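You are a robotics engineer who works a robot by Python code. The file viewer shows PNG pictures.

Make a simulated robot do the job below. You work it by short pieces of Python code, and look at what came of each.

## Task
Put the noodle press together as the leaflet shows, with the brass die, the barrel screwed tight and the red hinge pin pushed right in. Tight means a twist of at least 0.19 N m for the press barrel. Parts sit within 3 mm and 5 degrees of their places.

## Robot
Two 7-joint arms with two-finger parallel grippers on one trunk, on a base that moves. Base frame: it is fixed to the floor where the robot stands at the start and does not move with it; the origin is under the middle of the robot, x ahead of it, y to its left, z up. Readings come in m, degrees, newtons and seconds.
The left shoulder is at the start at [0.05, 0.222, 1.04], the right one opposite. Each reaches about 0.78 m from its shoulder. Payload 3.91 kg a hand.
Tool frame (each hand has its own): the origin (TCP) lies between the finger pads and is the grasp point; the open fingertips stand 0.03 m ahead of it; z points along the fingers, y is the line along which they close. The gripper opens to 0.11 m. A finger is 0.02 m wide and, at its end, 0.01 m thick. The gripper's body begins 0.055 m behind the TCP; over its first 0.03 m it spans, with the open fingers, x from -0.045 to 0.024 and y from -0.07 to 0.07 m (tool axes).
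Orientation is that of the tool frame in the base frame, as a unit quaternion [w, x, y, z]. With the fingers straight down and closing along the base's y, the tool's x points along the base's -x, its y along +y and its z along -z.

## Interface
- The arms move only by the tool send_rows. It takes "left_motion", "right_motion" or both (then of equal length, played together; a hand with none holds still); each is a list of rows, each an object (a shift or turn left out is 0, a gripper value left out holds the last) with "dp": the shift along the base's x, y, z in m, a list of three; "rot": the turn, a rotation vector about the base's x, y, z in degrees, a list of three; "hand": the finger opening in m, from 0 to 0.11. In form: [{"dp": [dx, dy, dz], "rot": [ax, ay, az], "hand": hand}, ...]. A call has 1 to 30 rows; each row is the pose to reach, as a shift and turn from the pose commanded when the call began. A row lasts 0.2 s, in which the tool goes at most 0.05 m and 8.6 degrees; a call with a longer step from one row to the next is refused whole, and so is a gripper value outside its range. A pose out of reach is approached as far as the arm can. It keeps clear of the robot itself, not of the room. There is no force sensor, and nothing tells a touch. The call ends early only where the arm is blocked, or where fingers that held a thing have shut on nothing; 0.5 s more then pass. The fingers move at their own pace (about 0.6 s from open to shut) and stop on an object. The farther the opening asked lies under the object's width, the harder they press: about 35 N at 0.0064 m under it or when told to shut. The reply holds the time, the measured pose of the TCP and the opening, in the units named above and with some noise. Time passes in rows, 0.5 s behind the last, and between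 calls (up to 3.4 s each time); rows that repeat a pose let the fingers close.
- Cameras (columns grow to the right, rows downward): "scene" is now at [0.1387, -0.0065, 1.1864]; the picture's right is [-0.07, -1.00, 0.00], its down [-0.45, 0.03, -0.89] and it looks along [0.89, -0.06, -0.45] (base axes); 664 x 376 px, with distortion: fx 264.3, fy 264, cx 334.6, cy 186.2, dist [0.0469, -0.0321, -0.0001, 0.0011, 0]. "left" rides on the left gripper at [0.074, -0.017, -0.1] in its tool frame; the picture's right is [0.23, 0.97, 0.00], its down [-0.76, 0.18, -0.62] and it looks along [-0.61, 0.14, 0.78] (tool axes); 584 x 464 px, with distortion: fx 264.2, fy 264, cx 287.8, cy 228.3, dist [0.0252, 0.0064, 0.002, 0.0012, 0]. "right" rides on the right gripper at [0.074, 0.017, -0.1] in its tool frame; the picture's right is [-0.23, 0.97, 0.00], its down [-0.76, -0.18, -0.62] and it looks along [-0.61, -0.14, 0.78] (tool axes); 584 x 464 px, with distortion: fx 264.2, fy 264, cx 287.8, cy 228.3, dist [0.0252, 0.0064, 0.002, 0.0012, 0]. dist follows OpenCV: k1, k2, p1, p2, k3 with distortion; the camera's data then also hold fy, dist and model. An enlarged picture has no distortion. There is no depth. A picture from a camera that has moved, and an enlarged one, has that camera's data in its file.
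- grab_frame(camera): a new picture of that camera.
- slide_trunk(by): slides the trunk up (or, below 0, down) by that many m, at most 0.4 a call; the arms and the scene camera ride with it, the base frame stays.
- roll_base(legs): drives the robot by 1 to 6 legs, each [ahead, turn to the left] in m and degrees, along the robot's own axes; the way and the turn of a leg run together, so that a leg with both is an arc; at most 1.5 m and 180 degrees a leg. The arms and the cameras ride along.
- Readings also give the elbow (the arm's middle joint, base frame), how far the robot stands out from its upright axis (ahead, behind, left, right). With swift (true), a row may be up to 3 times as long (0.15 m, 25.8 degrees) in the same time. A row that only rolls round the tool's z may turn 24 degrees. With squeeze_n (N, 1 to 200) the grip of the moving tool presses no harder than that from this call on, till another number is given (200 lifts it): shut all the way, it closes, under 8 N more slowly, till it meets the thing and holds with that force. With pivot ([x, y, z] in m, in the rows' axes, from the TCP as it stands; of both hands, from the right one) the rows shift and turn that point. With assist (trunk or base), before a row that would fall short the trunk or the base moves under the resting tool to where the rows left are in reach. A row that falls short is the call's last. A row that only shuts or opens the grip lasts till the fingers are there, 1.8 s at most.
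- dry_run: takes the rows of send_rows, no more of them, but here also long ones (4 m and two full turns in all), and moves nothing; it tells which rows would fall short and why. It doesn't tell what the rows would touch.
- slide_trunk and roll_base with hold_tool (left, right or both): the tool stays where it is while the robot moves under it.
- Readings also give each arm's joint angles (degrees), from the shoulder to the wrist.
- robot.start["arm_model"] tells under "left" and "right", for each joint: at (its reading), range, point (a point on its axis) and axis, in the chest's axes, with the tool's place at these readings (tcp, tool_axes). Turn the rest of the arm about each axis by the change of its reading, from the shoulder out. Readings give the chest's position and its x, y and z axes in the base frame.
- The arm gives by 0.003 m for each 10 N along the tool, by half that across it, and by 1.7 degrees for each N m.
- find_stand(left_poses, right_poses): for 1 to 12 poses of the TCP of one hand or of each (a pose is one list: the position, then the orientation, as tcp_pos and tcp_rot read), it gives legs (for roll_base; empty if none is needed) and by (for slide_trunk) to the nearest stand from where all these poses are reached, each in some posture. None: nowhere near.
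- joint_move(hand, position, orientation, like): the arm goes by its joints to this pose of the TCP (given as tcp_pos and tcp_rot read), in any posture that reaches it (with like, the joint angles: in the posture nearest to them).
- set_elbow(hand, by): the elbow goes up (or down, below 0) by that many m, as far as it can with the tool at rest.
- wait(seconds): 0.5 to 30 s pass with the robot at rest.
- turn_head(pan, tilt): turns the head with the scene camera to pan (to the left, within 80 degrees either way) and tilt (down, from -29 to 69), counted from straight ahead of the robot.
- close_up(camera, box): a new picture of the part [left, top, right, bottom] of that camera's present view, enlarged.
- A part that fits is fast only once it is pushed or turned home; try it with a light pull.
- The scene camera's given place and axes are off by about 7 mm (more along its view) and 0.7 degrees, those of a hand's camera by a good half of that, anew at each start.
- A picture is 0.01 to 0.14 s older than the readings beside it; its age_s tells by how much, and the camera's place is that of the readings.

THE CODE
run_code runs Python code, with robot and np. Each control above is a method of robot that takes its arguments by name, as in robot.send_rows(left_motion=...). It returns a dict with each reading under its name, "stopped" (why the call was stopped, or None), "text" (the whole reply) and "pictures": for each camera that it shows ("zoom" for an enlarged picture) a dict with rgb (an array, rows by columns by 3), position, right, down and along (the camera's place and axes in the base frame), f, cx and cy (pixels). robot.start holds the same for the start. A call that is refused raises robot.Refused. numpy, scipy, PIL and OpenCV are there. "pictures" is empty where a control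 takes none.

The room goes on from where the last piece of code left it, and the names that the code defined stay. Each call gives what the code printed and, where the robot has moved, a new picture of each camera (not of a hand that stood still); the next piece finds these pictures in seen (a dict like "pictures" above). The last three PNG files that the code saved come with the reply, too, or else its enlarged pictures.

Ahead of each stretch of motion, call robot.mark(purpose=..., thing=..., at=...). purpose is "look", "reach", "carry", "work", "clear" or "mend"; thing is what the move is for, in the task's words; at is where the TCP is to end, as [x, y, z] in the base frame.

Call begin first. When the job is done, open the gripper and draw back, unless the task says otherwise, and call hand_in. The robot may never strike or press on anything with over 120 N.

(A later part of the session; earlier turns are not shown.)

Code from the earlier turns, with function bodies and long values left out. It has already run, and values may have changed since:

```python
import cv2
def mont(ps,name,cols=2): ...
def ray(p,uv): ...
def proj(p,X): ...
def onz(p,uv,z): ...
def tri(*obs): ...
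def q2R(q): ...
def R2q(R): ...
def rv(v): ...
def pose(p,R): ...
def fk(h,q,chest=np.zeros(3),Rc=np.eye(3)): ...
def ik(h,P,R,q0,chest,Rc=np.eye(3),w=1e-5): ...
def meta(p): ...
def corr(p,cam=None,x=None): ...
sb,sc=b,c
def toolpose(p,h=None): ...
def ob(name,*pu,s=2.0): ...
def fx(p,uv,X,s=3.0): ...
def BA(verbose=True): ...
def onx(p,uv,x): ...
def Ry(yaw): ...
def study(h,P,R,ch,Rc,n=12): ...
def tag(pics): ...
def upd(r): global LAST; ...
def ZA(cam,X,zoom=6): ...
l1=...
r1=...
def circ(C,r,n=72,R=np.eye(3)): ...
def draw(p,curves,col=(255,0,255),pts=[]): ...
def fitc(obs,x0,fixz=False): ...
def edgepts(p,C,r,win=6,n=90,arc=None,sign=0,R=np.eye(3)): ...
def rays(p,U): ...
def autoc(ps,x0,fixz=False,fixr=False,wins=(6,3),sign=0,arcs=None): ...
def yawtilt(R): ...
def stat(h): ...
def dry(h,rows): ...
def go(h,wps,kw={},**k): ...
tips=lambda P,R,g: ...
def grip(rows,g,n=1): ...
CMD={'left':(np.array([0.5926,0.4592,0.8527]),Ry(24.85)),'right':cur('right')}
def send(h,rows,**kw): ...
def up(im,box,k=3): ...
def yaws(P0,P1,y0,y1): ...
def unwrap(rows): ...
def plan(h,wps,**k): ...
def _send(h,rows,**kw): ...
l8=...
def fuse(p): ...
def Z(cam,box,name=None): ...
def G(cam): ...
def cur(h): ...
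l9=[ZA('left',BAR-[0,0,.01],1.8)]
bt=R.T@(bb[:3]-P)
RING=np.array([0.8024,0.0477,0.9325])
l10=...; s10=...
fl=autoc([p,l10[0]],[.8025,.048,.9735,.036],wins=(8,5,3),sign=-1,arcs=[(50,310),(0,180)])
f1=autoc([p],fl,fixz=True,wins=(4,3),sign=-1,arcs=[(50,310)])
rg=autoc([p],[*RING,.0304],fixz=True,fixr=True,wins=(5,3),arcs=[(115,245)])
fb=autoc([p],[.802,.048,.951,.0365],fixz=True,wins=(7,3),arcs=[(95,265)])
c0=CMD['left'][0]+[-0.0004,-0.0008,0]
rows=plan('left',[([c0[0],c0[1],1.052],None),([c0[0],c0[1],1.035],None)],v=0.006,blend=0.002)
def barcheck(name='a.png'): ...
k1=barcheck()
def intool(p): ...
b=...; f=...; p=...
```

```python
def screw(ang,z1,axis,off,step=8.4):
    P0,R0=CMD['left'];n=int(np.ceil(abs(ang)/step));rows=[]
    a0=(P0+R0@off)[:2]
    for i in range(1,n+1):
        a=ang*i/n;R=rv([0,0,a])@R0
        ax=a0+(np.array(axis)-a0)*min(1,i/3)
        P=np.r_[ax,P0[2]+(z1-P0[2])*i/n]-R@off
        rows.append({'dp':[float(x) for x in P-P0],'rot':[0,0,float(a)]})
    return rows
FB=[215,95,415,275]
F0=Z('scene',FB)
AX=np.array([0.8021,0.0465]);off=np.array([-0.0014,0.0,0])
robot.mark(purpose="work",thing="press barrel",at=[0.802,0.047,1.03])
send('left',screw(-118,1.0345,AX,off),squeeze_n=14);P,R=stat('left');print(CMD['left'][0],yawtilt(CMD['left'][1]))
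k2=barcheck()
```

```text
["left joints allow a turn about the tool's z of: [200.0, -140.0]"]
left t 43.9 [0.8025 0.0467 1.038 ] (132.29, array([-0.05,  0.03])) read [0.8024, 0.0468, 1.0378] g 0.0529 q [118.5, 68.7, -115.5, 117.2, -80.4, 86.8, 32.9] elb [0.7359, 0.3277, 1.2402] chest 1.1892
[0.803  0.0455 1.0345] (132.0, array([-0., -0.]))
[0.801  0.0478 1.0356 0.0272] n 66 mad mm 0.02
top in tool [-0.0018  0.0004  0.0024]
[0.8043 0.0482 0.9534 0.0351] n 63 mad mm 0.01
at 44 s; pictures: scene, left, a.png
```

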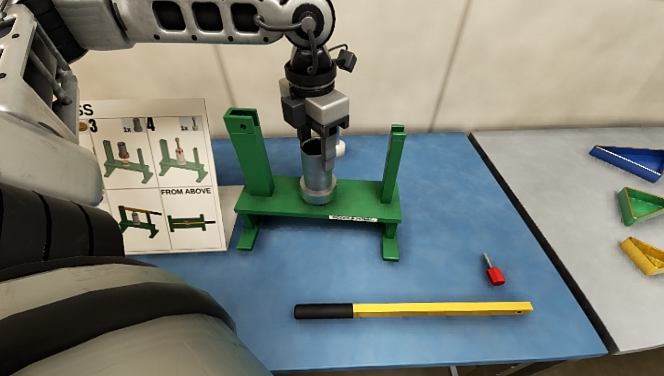

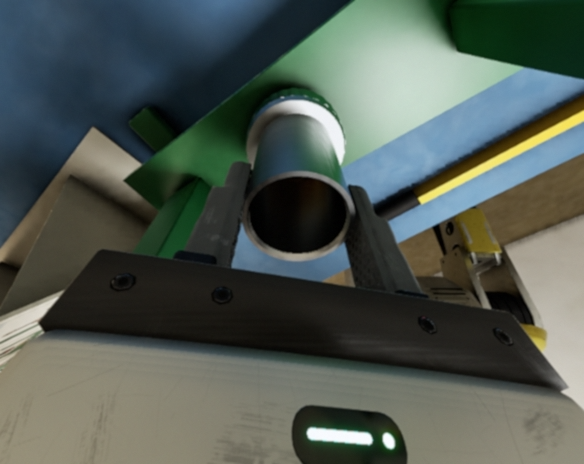

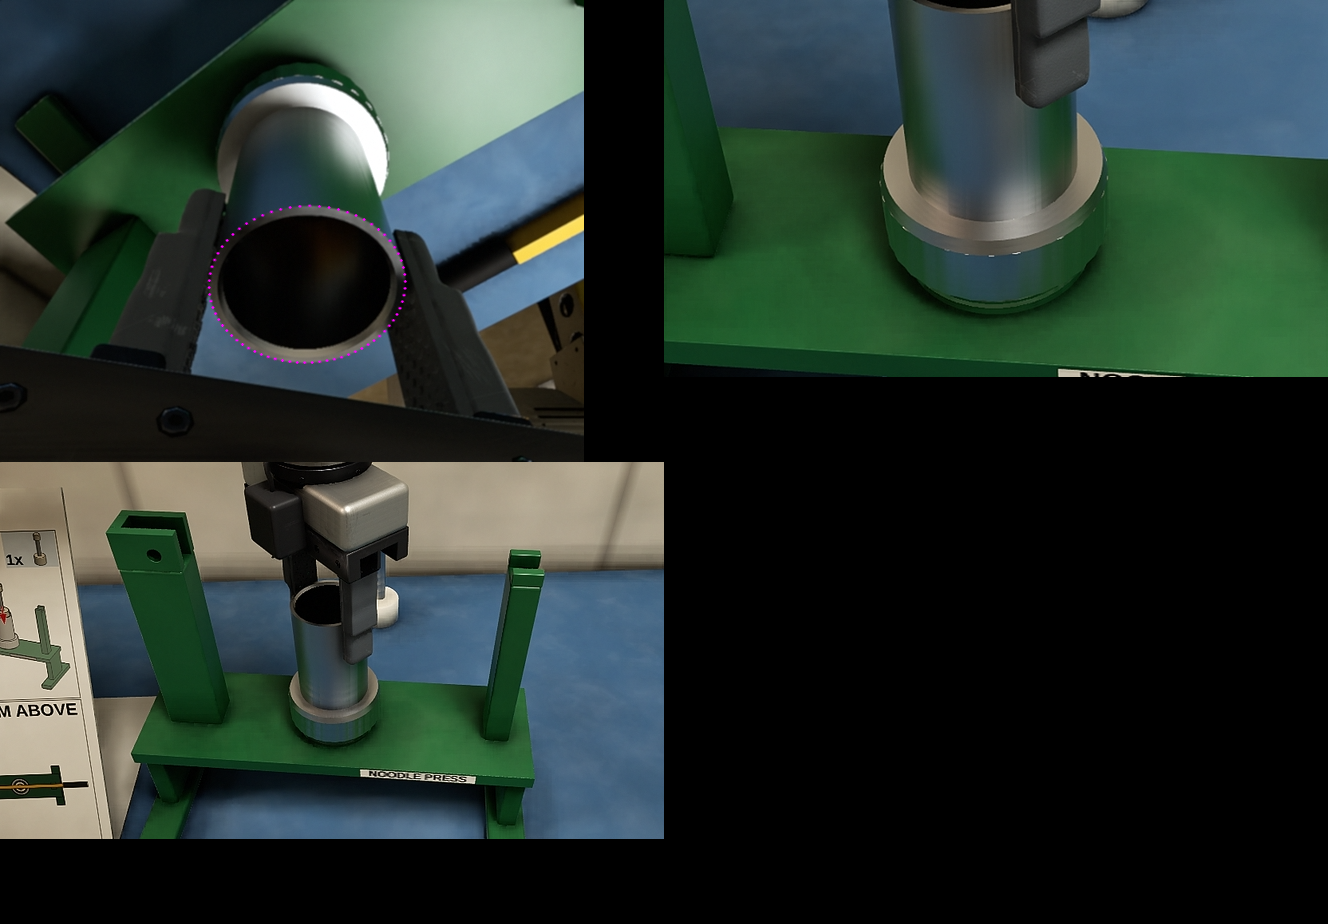

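```python
def roll(ang,P1,step=16,hand=None):
    P0,R0=CMD['left'];dp=[float(x) for x in np.array(P1)-P0]
    s=np.sign(ang);n=int(np.ceil((abs(ang)-8)/step));A=np.r_[8*s,8*s+(ang-8*s)*np.arange(1,n+1)/n]
    rows=[{'dp':dp,'rot':[0,0,float(a)]} for a in A]
    if hand is not None: rows[0]['hand']=hand
    return rows
send('left',roll(-196,[0.8024,0.047,1.0342]));P,R=stat('left');print(CMD['left'][0],yawtilt(CMD['left'][1]))
k3=barcheck()
```

```text
["left joints allow a turn about the tool's z of: [10.0, -330.0]"]
left t 46.9 [0.8014 0.0486 1.036 ] (-64.1, array([ 0.02, -0.01])) read [0.8015, 0.0489, 1.0362] g 0.0529 q [114.6, 69.8, -110.9, 117.6, -81.6, 88.2, -163.3] elb [0.7366, 0.325, 1.2313] chest 1.1885
[0.8024 0.047  1.0342] (-64.0, array([0., 0.]))
[0.8025 0.0471 1.0337 0.0272] n 77 mad mm 0.0
top in tool [-0.0018  0.0003  0.0023]
[0.8044 0.0482 0.9515 0.0351] n 61 mad mm 0.02
at 47 s; pictures: scene, left, a.png
```

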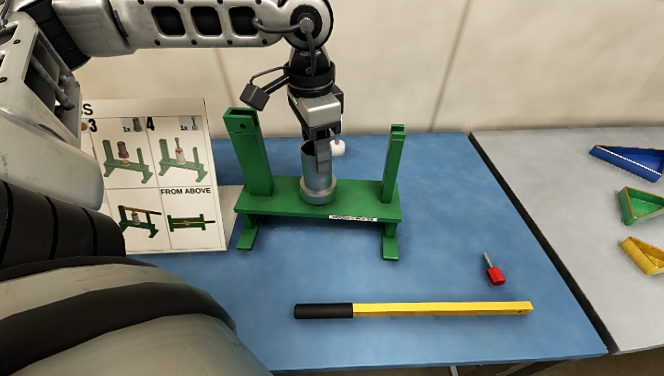

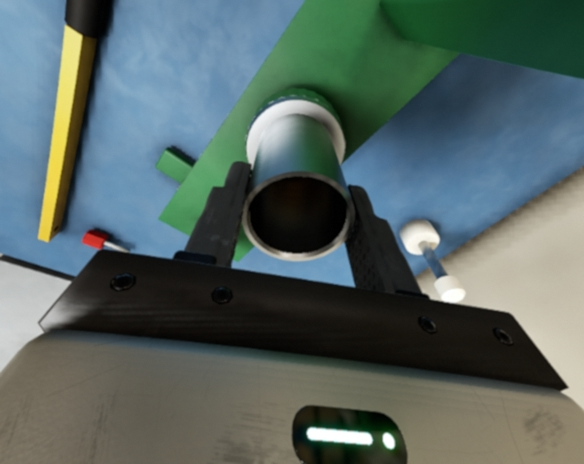

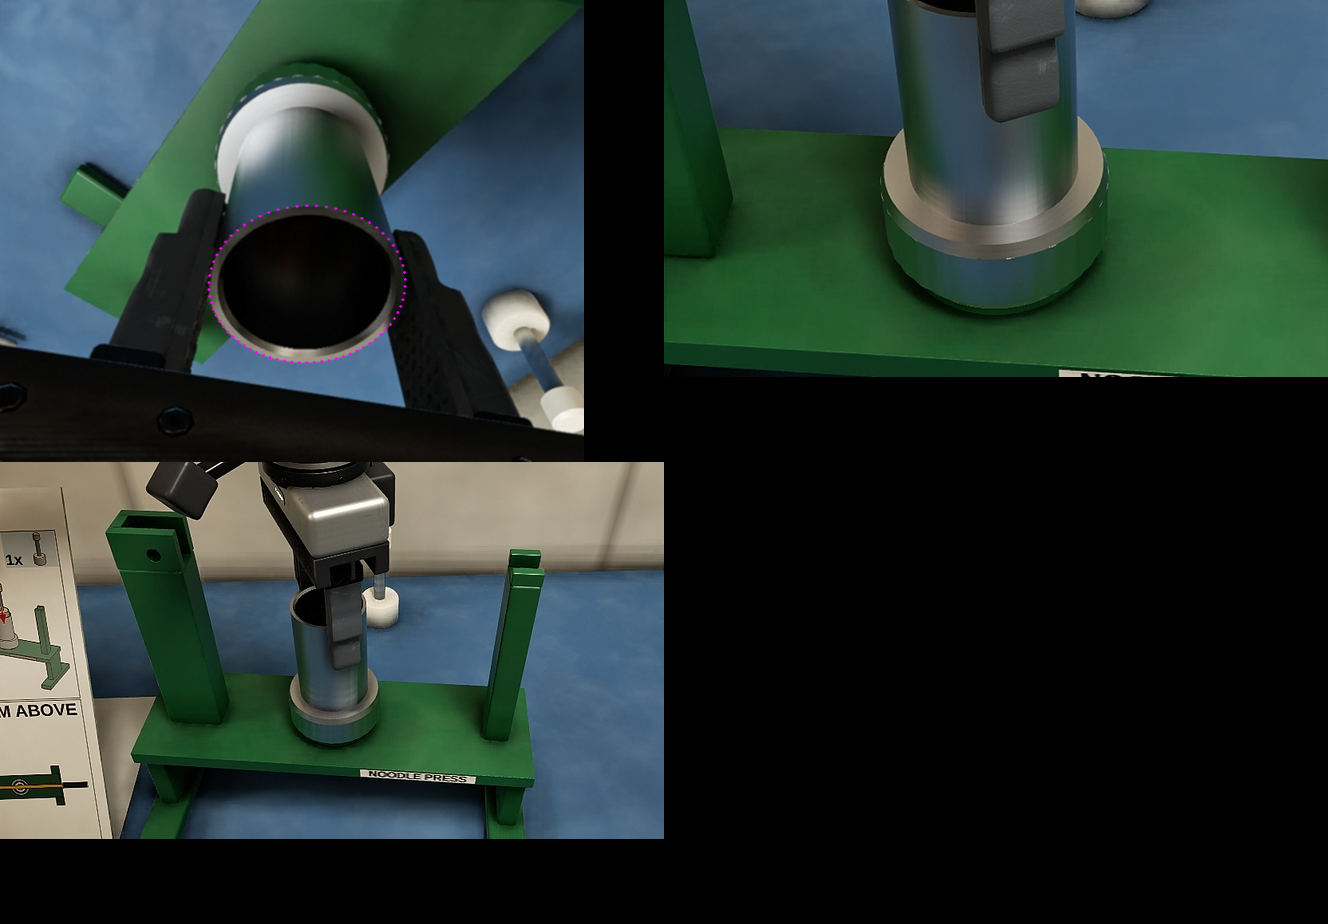

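```python
KB=k3[1]
SB=None
def sbox(p):
    g=G('scene');z=p['f']/g['f'];H,W=p['rgb'].shape[:2]
    return None
g=G('scene');u,v=proj(corr(g),RING+[0,0,.01]);SB=[u-664/12,v-376/12,u+664/12,v+376/12]
REF=Z('scene',SB)
def shift(a,b,box):
    A=cv2.cvtColor(a['rgb'][box[1]:box[3],box[0]:box[2]],cv2.COLOR_RGB2GRAY).astype(np.float32);B=cv2.cvtColor(b['rgb'][box[1]:box[3],box[0]:box[2]],cv2.COLOR_RGB2GRAY).astype(np.float32)
    return np.round(cv2.phaseCorrelate(A,B,cv2.createHanningWindow(A.shape[::-1],cv2.CV_32F))[0],1)
ZF=[0.9515]
def barz():
    s=Z('scene',SB);sh=shift(REF,s,[0,150,130,377]);s={**REF,'rgb':s['rgb']}
    f=autoc([s],[.8044,.0482,ZF[-1],.0351],fixz=True,fixr=True,wins=(7,3),sign=-1,arcs=[(50,310)])
    X=onx(corr(s),proj(corr(s),f[:3]),0.8044);ZF.append(X[2])
    print('flange z',round(X[2],5),'frame shift px',sh);return s
barz()
def turn(ang,dz,step=16):
    n=int(np.ceil(abs(ang)/step))
    return [{'dp':[0,0,float(dz*i/n)],'rot':[0,0,float(ang*i/n)]} for i in range(1,n+1)]
def rewind(z,ang=326):
    rows=[{'hand':0.068}]+grip(roll(ang,[0.8021,0.0475,z],step=22),0.0)
    send('left',rows);stat('left')
rewind(1.038)
barz()
try:
    send('left',turn(-163,-0.002))
except robot.Refused as e:
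    print(e);send('left',roll(-163,CMD['left'][0]-[0,0,.002]))
P,R=stat('left');print(CMD['left'][0],yawtilt(CMD['left'][1]))
s=barz();mont([s,Z('left',[220,70,380,190])],'a.png')
```

```text
[0.8044 0.0482 0.9515 0.0351] n 61 mad mm 0.01
flange z 0.95154 frame shift px [ 0.5 -0. ]
["left joints allow a turn about the tool's z of: [330.0, -10.0]"]
left t 52.0 [0.8022 0.0487 1.0379] (-98.01, array([ 0.06, -0.15])) read [0.8027, 0.0493, 1.0373] g 0.0539 q [123.6, 68.2, -121.4, 117.7, -79.4, 84.7, 162.2] elb [0.7327, 0.3273, 1.2525] chest 1.1881
[0.8034 0.048  0.9515 0.0351] n 64 mad mm 0.01
flange z 0.95053 frame shift px [0.6 2.6]
["left joints allow a turn about the tool's z of: [170.0, -170.0]"]
left t 54.6 [0.8014 0.0464 1.0355] (98.74, array([0.01, 0.14])) read [0.8014, 0.0462, 1.0353] g 0.0539 q [117.8, 69.1, -114.7, 117.5, -80.8, 87.0, -0.5] elb [0.7356, 0.3306, 1.2385] chest 1.1876
[0.8021 0.0475 1.036 ] (99.0, array([-0., -0.]))
[0.8035 0.0484 0.9505 0.0351] n 62 mad mm 0.0
flange z 0.94964 frame shift px [-0.4  0.6]
at 55 s; pictures: scene, left, a.png
```

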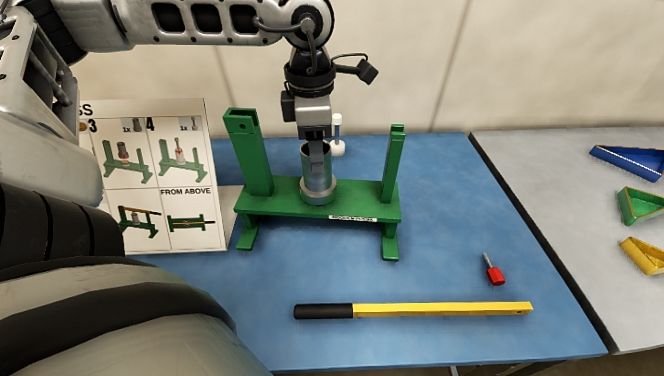

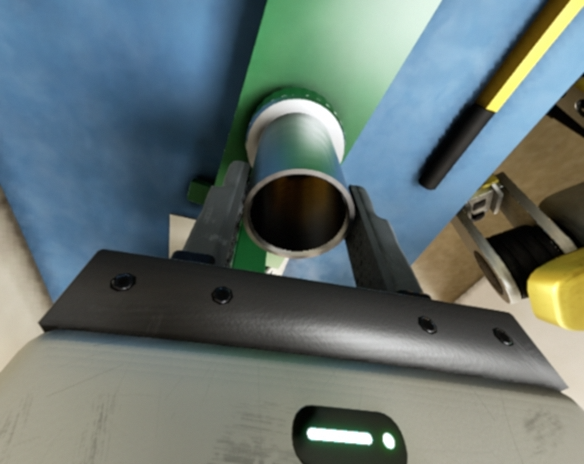

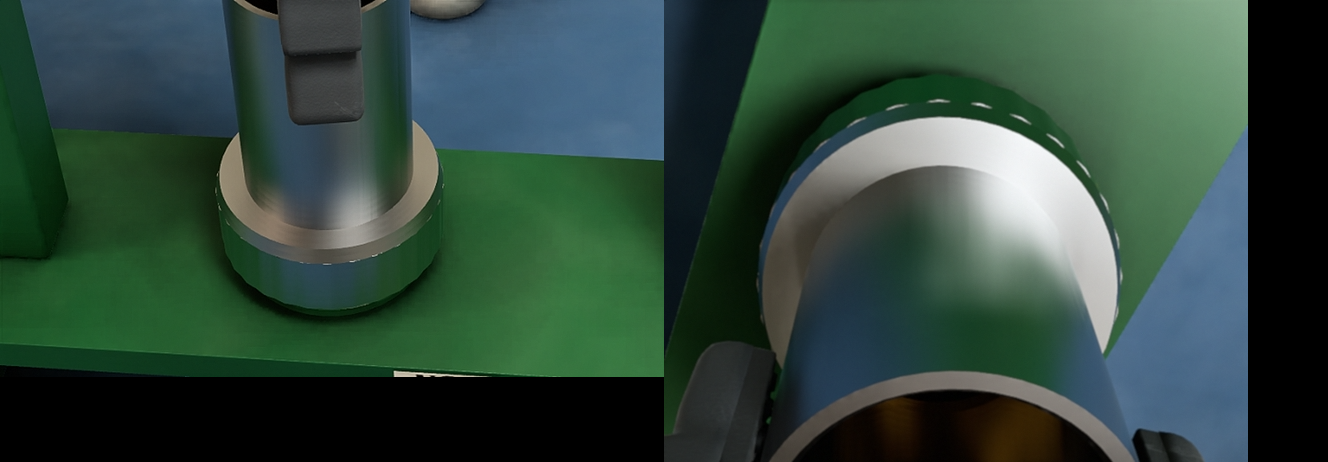

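```python
LB=[220,70,380,190]
h0=Z('left',LB)
send('left',turn(-163,-0.002))
P,R=stat('left');print(CMD['left'][0],yawtilt(CMD['left'][1]))
s=barz();h1=Z('left',LB);mont([s,Z('scene',FB),h0,h1],'a.png')
```

```text
["left joints allow a turn about the tool's z of: [10.0, -330.0]"]
left t 57.2 [0.8019 0.0475 1.0343] (-64.0, array([-0.01, -0.03])) read [0.802, 0.0475, 1.0339] g 0.0539 q [113.9, 69.8, -110.5, 117.7, -81.9, 88.1, -163.0] elb [0.7364, 0.3305, 1.2376] chest 1.188
[0.8021 0.0475 1.034 ] (-64.0, array([0., 0.]))
[0.8027 0.0479 0.9496 0.0351] n 63 mad mm 0.07
flange z 0.94799 frame shift px [0.6 1.8]
at 57 s; pictures: scene, left, a.png
```

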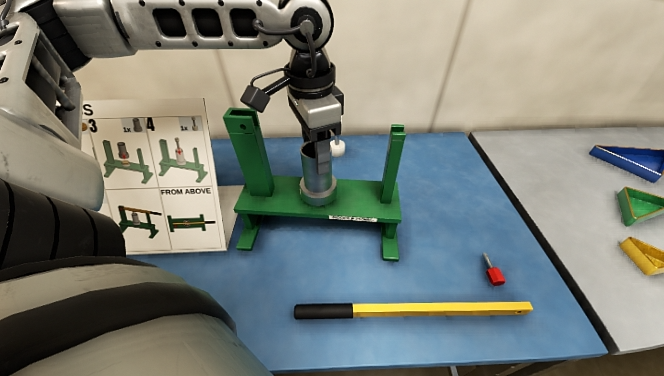

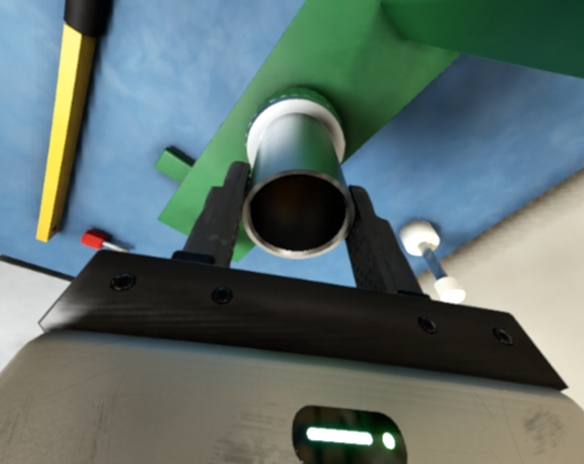

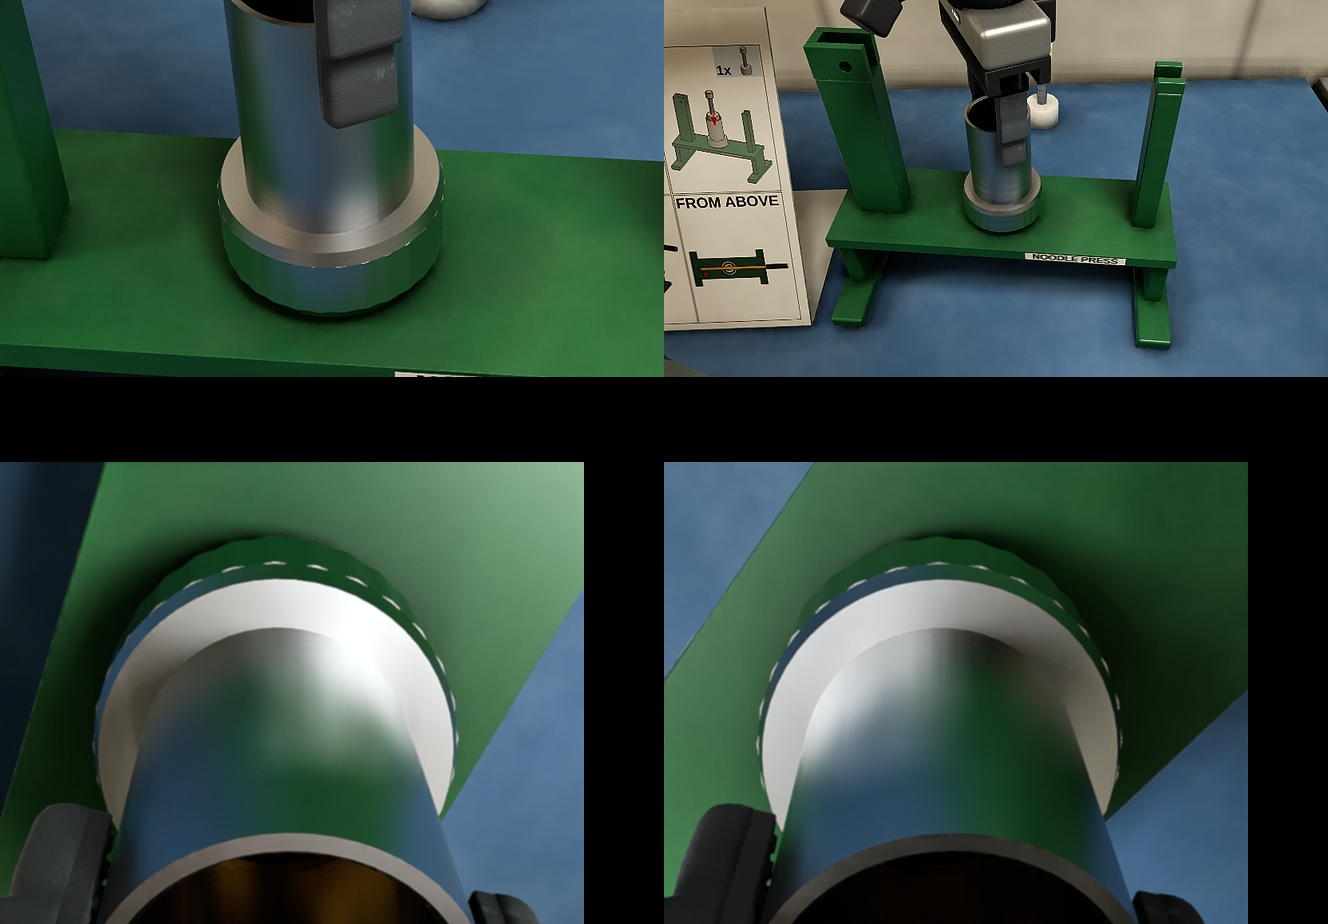

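```python
def stroke(ang):
    h0=Z('left',LB)
    send('left',turn(ang,0.004*ang/360))
    P,R=stat('left');print('cmd',CMD['left'][0],yawtilt(CMD['left'][1]))
    s=barz();h1=Z('left',LB);mont([s,Z('scene',FB),h0,h1],'a.png')
rewind(1.036)
stroke(-163)
```

```text
["left joints allow a turn about the tool's z of: [330.0, -10.0]"]
left t 62.4 [0.8027 0.0476 1.0362] (-97.85, array([ 0.08, -0.11])) read [0.8027, 0.0482, 1.0358] g 0.0528 q [123.2, 68.3, -121.0, 117.7, -79.6, 84.8, 162.6] elb [0.7356, 0.3278, 1.2495] chest 1.1889
["left joints allow a turn about the tool's z of: [170.0, -170.0]"]
left t 65.1 [0.8027 0.0479 1.0347] (98.77, array([-0.16,  0.11])) read [0.8026, 0.0482, 1.0347] g 0.0528 q [119.5, 68.8, -117.1, 117.5, -80.4, 86.0, -0.6] elb [0.737, 0.3278, 1.2426] chest 1.1894
cmd [0.8021 0.0475 1.0342] (99.0, array([-0., -0.]))
[0.8034 0.0481 0.948  0.0351] n 64 mad mm 0.02
flange z 0.947 frame shift px [0.4 0.9]
at 65 s; pictures: scene, left, a.png
```

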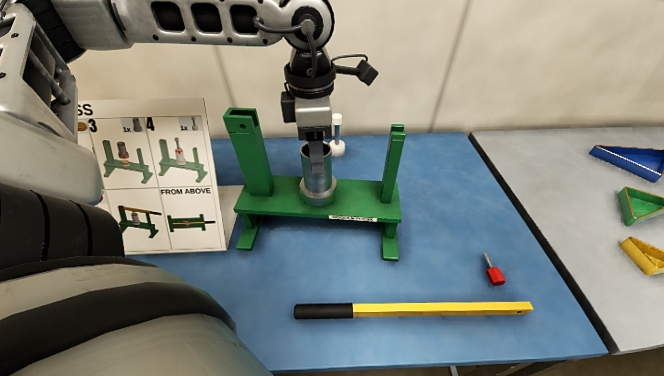

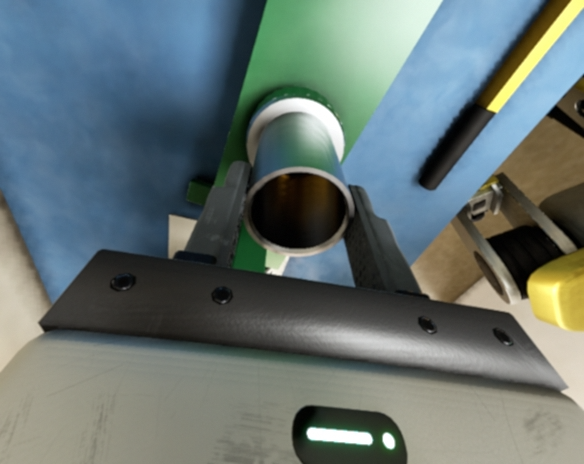

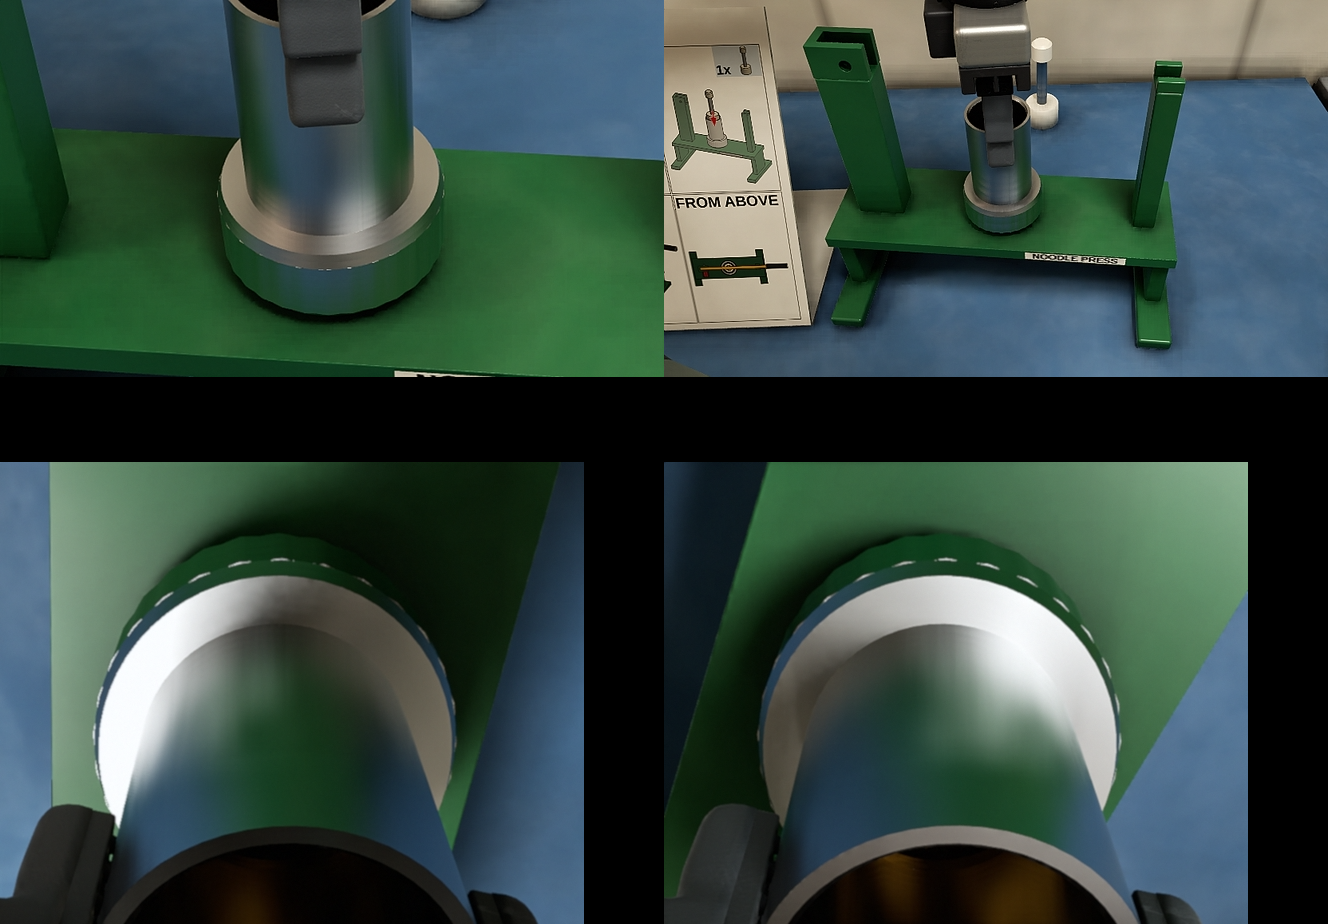

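```python
stroke(-160)
```

```text
["left joints allow a turn about the tool's z of: [10.0, -330.0]"]
left t 67.4 [0.8026 0.0467 1.0343] (-60.99, array([ 0.09, -0.08])) read [0.8029, 0.0469, 1.0342] g 0.0528 q [113.5, 69.8, -110.4, 117.7, -82.2, 87.9, -160.0] elb [0.738, 0.3297, 1.235] chest 1.1899
cmd [0.8021 0.0475 1.0324] (-61.0, array([0., 0.]))
[0.8023 0.0479 0.947  0.0351] n 63 mad mm 0.08
flange z 0.94488 frame shift px [1.  2.1]
at 67 s; pictures: scene, left, a.png
```

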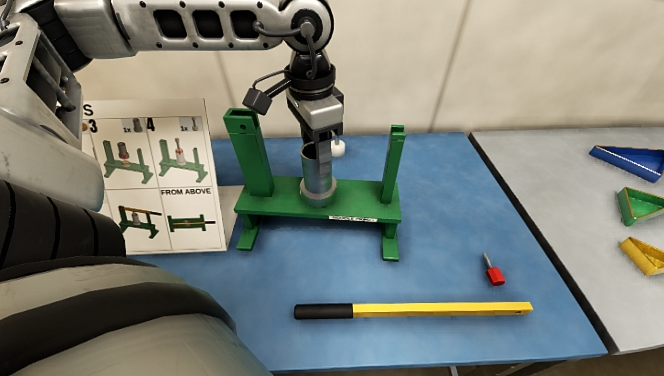

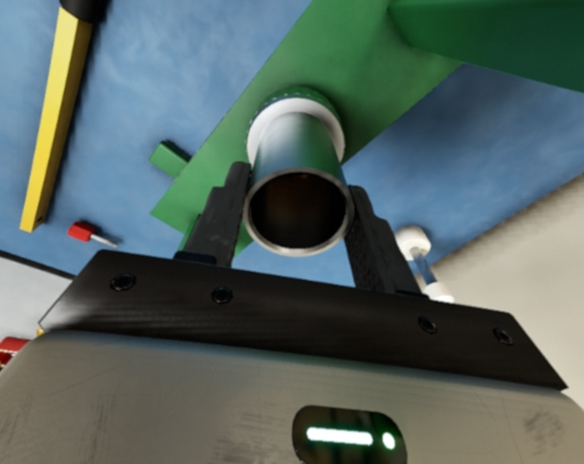

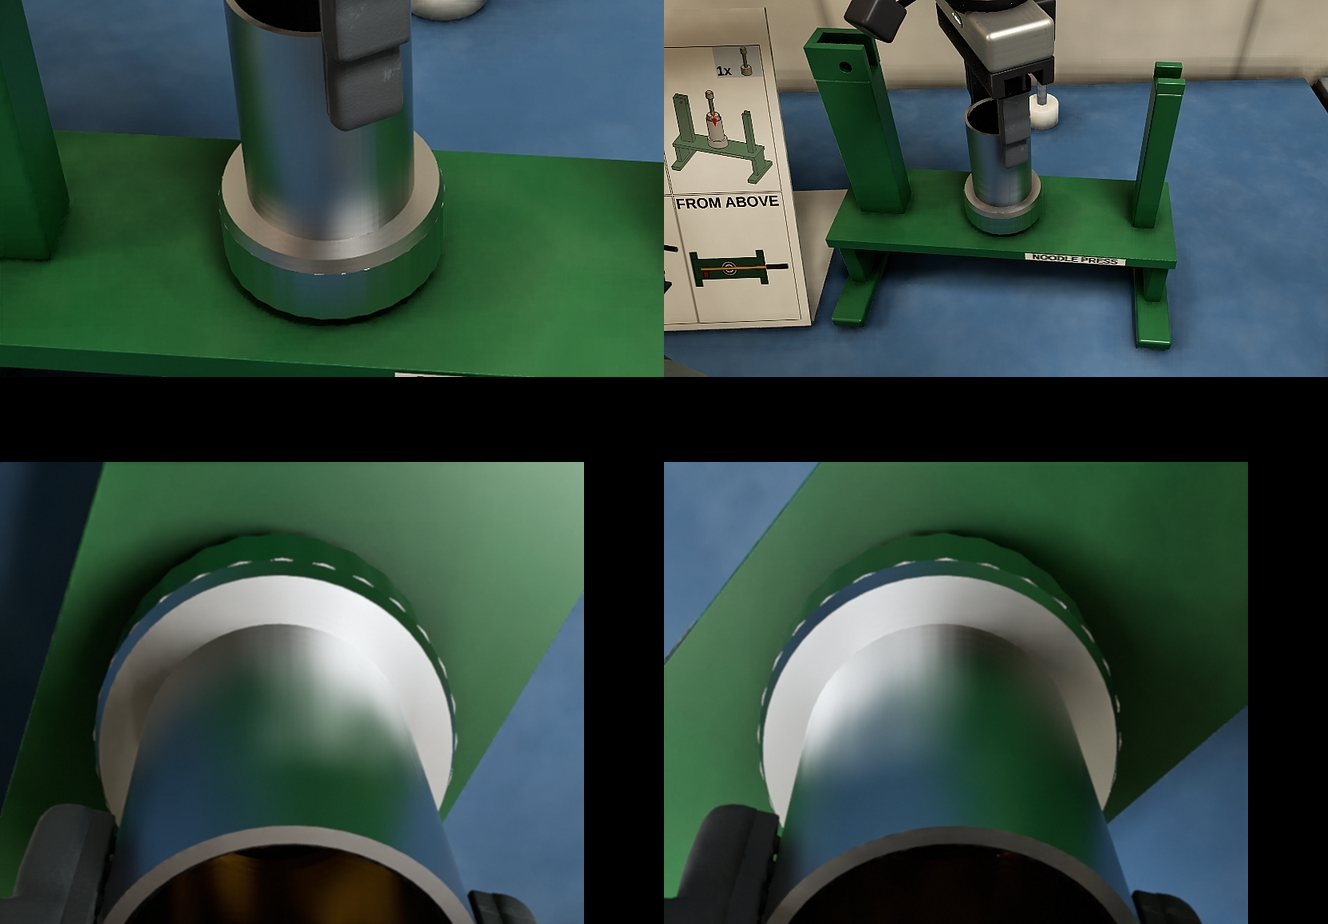

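```python
rewind(1.034,323)
stroke(-110)
```

```text
["left joints allow a turn about the tool's z of: [330.0, -10.0]"]
left t 72.6 [0.8023 0.0476 1.0345] (-97.69, array([0.13, 0.14])) read [0.8027, 0.0476, 1.0344] g 0.0537 q [122.5, 68.3, -120.9, 117.7, -80.0, 84.7, 162.7] elb [0.7342, 0.3278, 1.2488] chest 1.1895
["left joints allow a turn about the tool's z of: [220.0, -120.0]"]
left t 74.4 [0.8016 0.048  1.0333] (152.18, array([ 0.27, -0.13])) read [0.8015, 0.0483, 1.0333] g 0.0536 q [121.0, 68.8, -118.9, 118.0, -80.7, 85.0, 52.9] elb [0.7346, 0.3299, 1.2445] chest 1.1889
cmd [0.8021 0.0475 1.0328] (152.0, array([ 0., -0.]))
[0.8044 0.0484 0.9449 0.0351] n 64 mad mm 0.08
flange z 0.94487 frame shift px [-0.3  0.1]
at 74 s; pictures: scene, left, a.png
```

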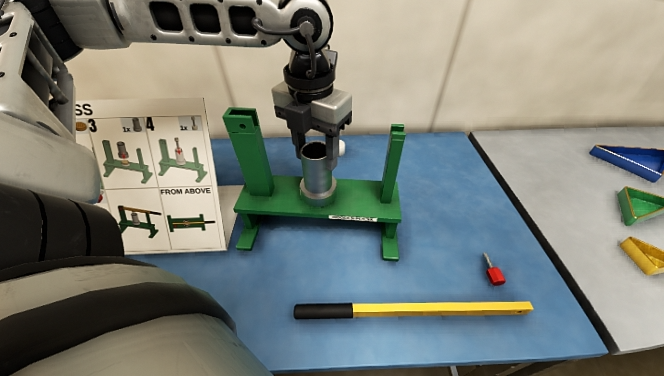

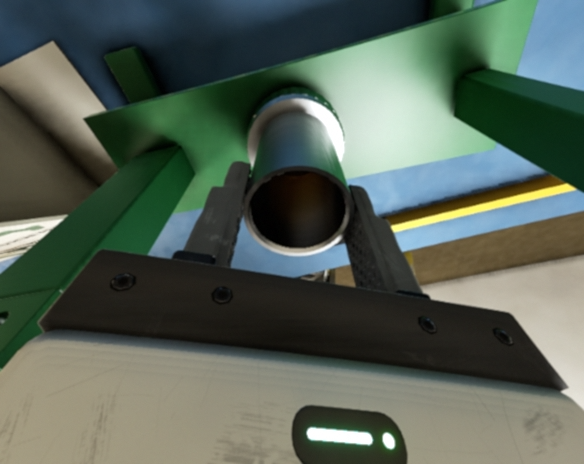

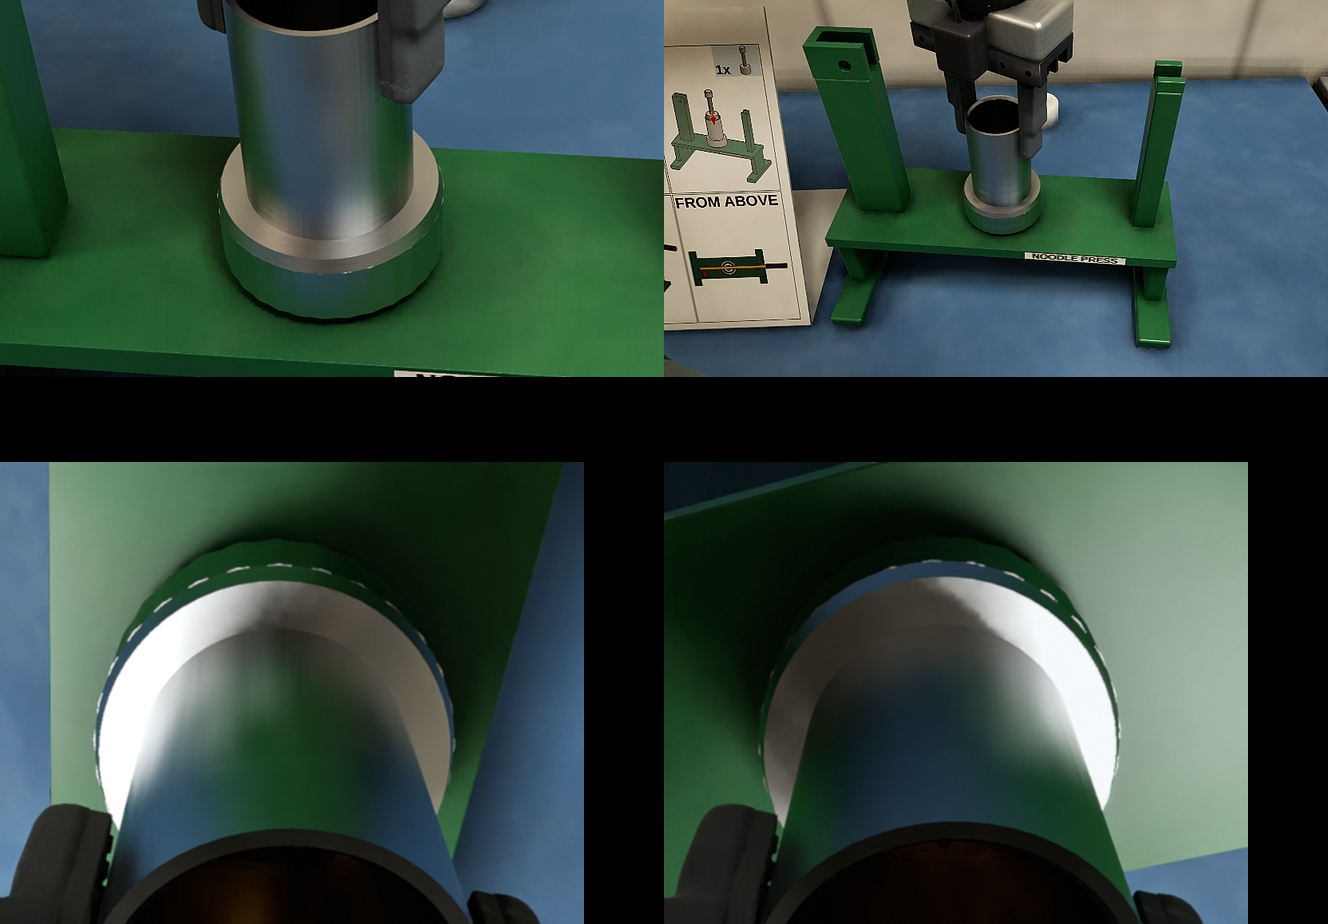

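```python
stroke(-52.5)
```

```text
["left joints allow a turn about the tool's z of: [170.0, -170.0]"]
left t 75.8 [0.8016 0.048  1.0325] (99.78, array([-0.07,  0.03])) read [0.8018, 0.0482, 1.0325] g 0.0535 q [118.6, 69.1, -116.5, 117.7, -81.0, 85.9, 0.4] elb [0.7382, 0.3277, 1.2385] chest 1.1886
cmd [0.8021 0.0475 1.0322] (99.5, array([-0., -0.]))
[0.8038 0.0481 0.9449 0.0351] n 64 mad mm 0.0
flange z 0.94422 frame shift px [0.4 1.7]
at 76 s; pictures: scene, left, a.png
```

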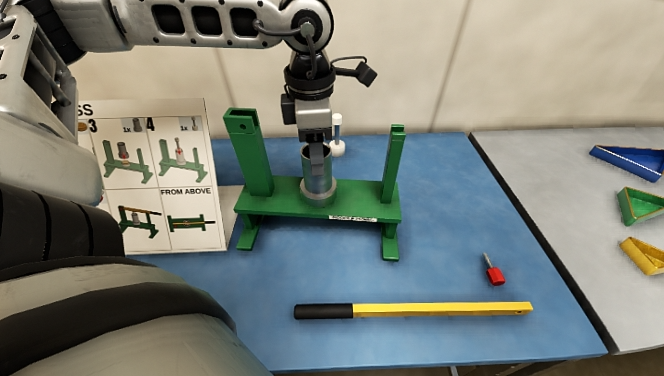

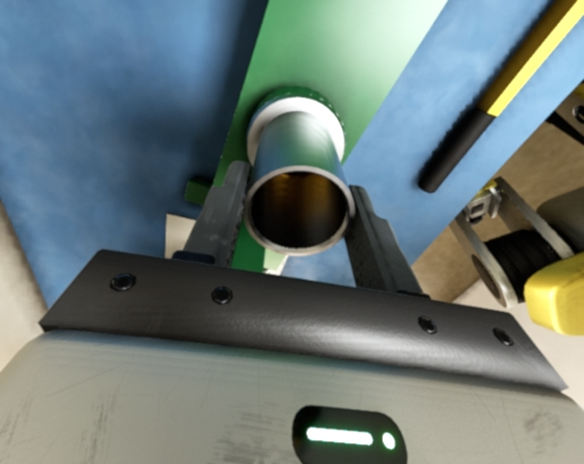

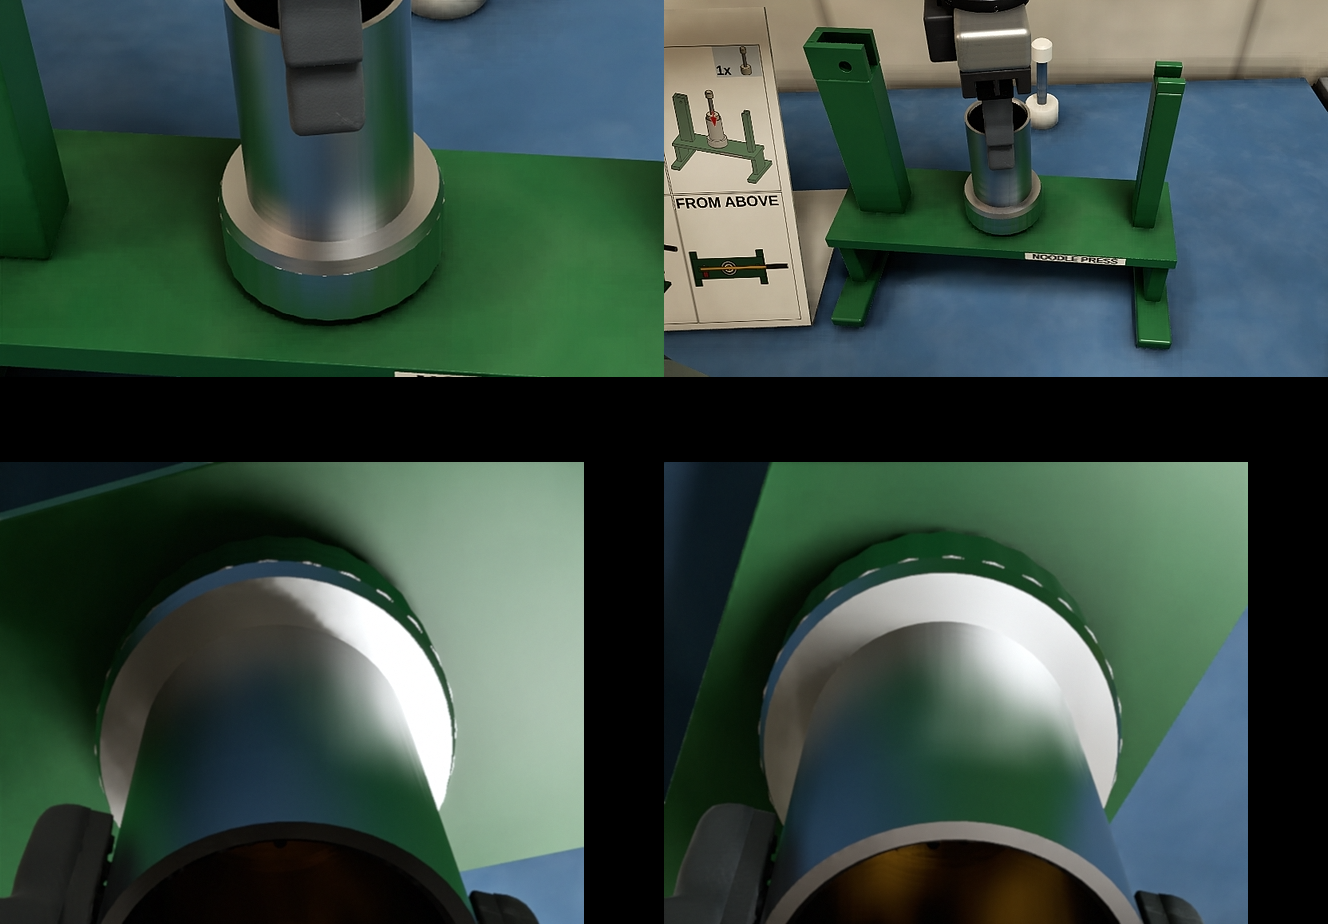

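```python
h0=Z('left',LB);s0_=Z('scene',SB)
rows=[{'dp':[0,0,0],'rot':[0,0,a],'hand':0.0} for a in (0,-2.5,-5,-7.5)]
send('left',rows,squeeze_n=27)
P,R=stat('left');print('cmd',CMD['left'][0],yawtilt(CMD['left'][1]))
s=barz();h1=Z('left',LB);mont([s0_,s,h0,h1,Z('scene',FB),F0],'a.png')
```

```text
["left joints allow a turn about the tool's z of: [160.0, -180.0]"]
left t 76.9 [0.8018 0.048  1.0326] (93.13, array([0.  , 0.04])) read [0.8019, 0.0481, 1.0325] g 0.0527 q [118.1, 69.1, -115.9, 117.7, -81.1, 86.1, -6.0] elb [0.7368, 0.3283, 1.2393] chest 1.1886
cmd [0.8021 0.0475 1.0322] (92.0, array([-0., -0.]))
[0.8043 0.0482 0.9442 0.0351] n 64 mad mm 0.07
flange z 0.94416 frame shift px [0.5 1.9]
at 77 s; pictures: scene, left, a.png
```

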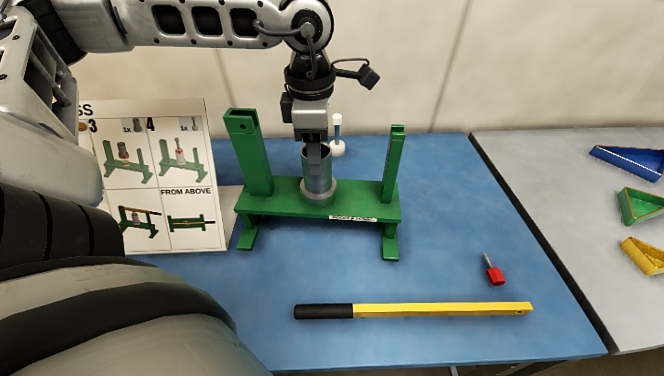

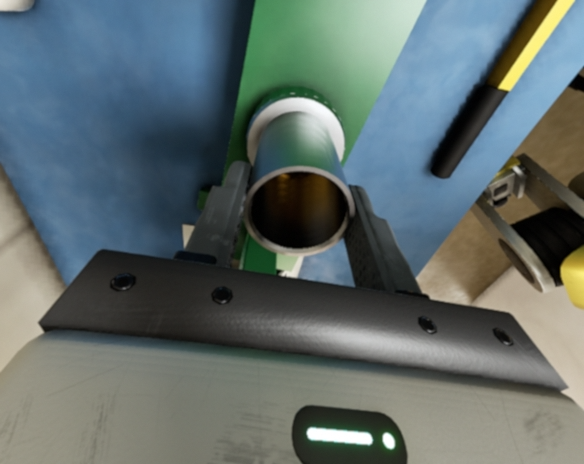

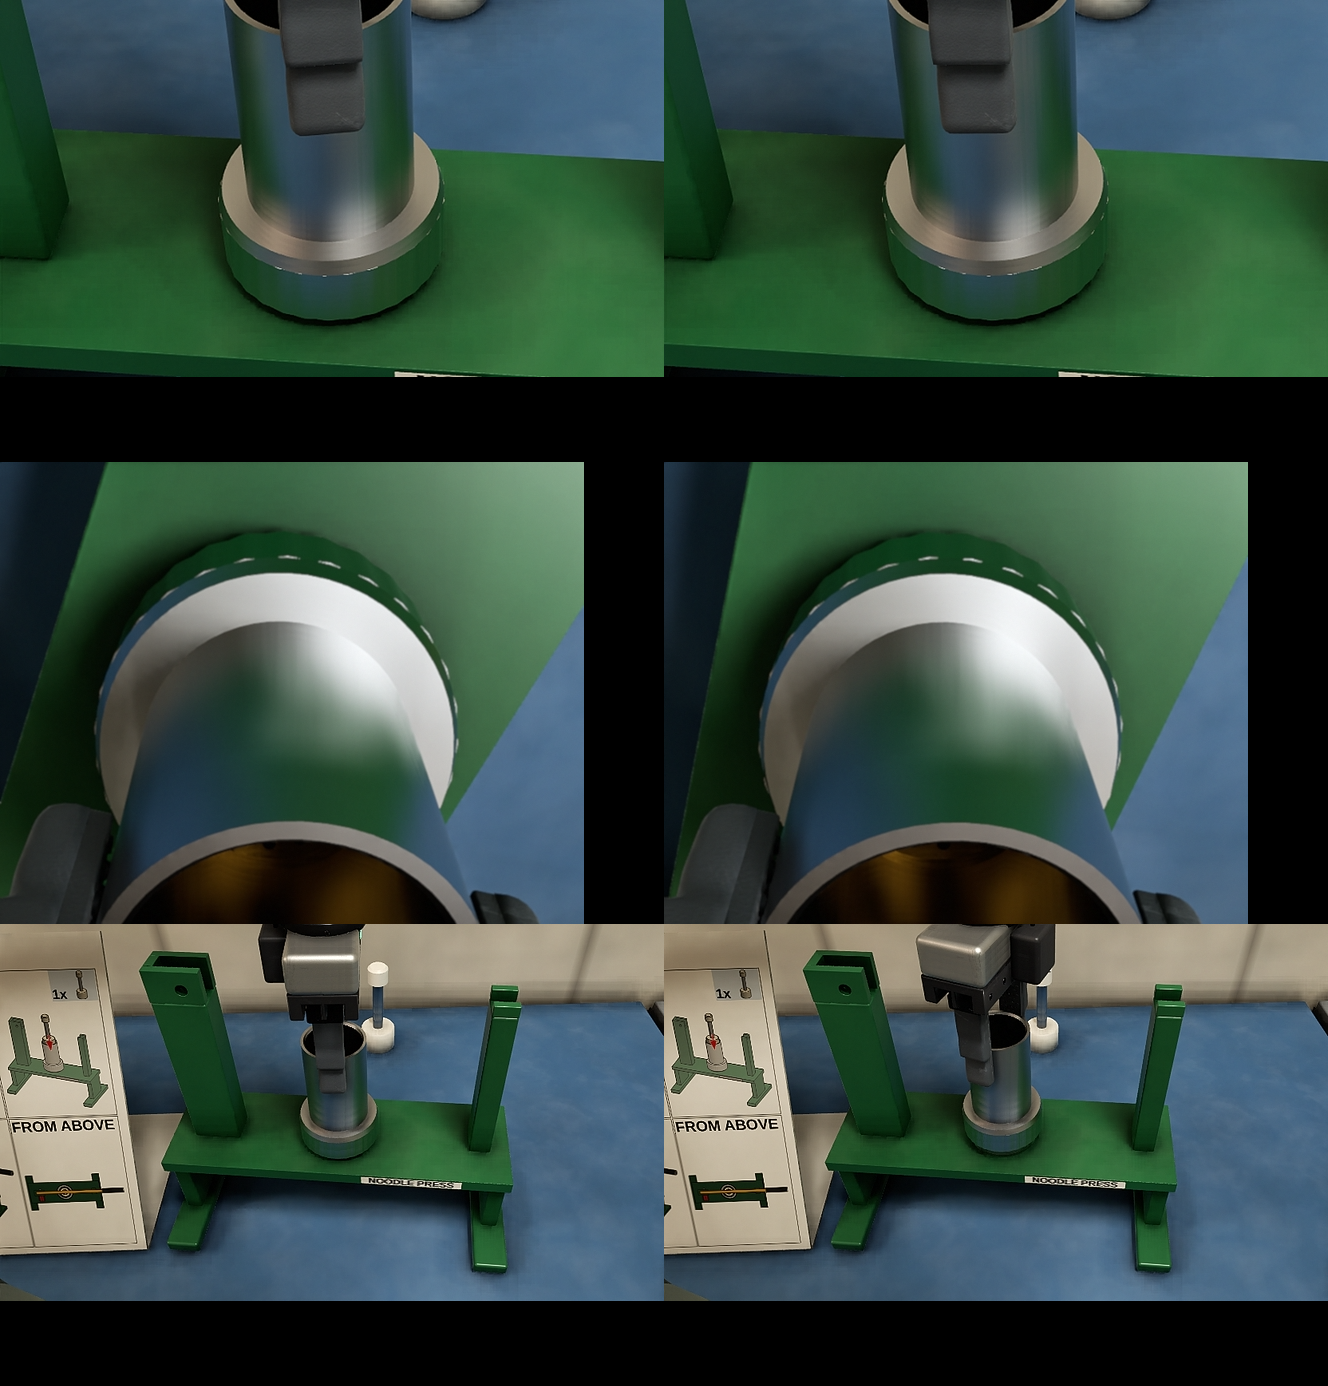

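```python
sp=ZA('scene',[1.0615,.0225,.89],6)
PL=np.array([1.0615,.0225,.9412])
def plm(T,R=np.eye(3)): return [circ(T-R@[0,0,.003],.013,30,R),circ(T-R@[0,0,.025],.013,30,R),circ(T-R@[0,0,.091],.022,40,R),circ(T-R@[0,0,.119],.022,40,R)]
mont([draw(p,plm(PL)) for p in (sp,l1[5],r1[5],sb[1])],'a.png')
s=corr(G('scene'));print(onz(s,(465,134),.8205),onz(s,(275,138),.8205))
print(onz(corr(l1[4]),(0,302),.8205),onz(corr(l1[4]),(584,366),.8205))
```

```text
[ 1.1674 -0.3732  0.8205] [1.1259 0.2223 0.8205]
[1.1375 0.1567 0.8205] [1.1096 0.4526 0.8205]
at 77 s; pictures: a.png
```

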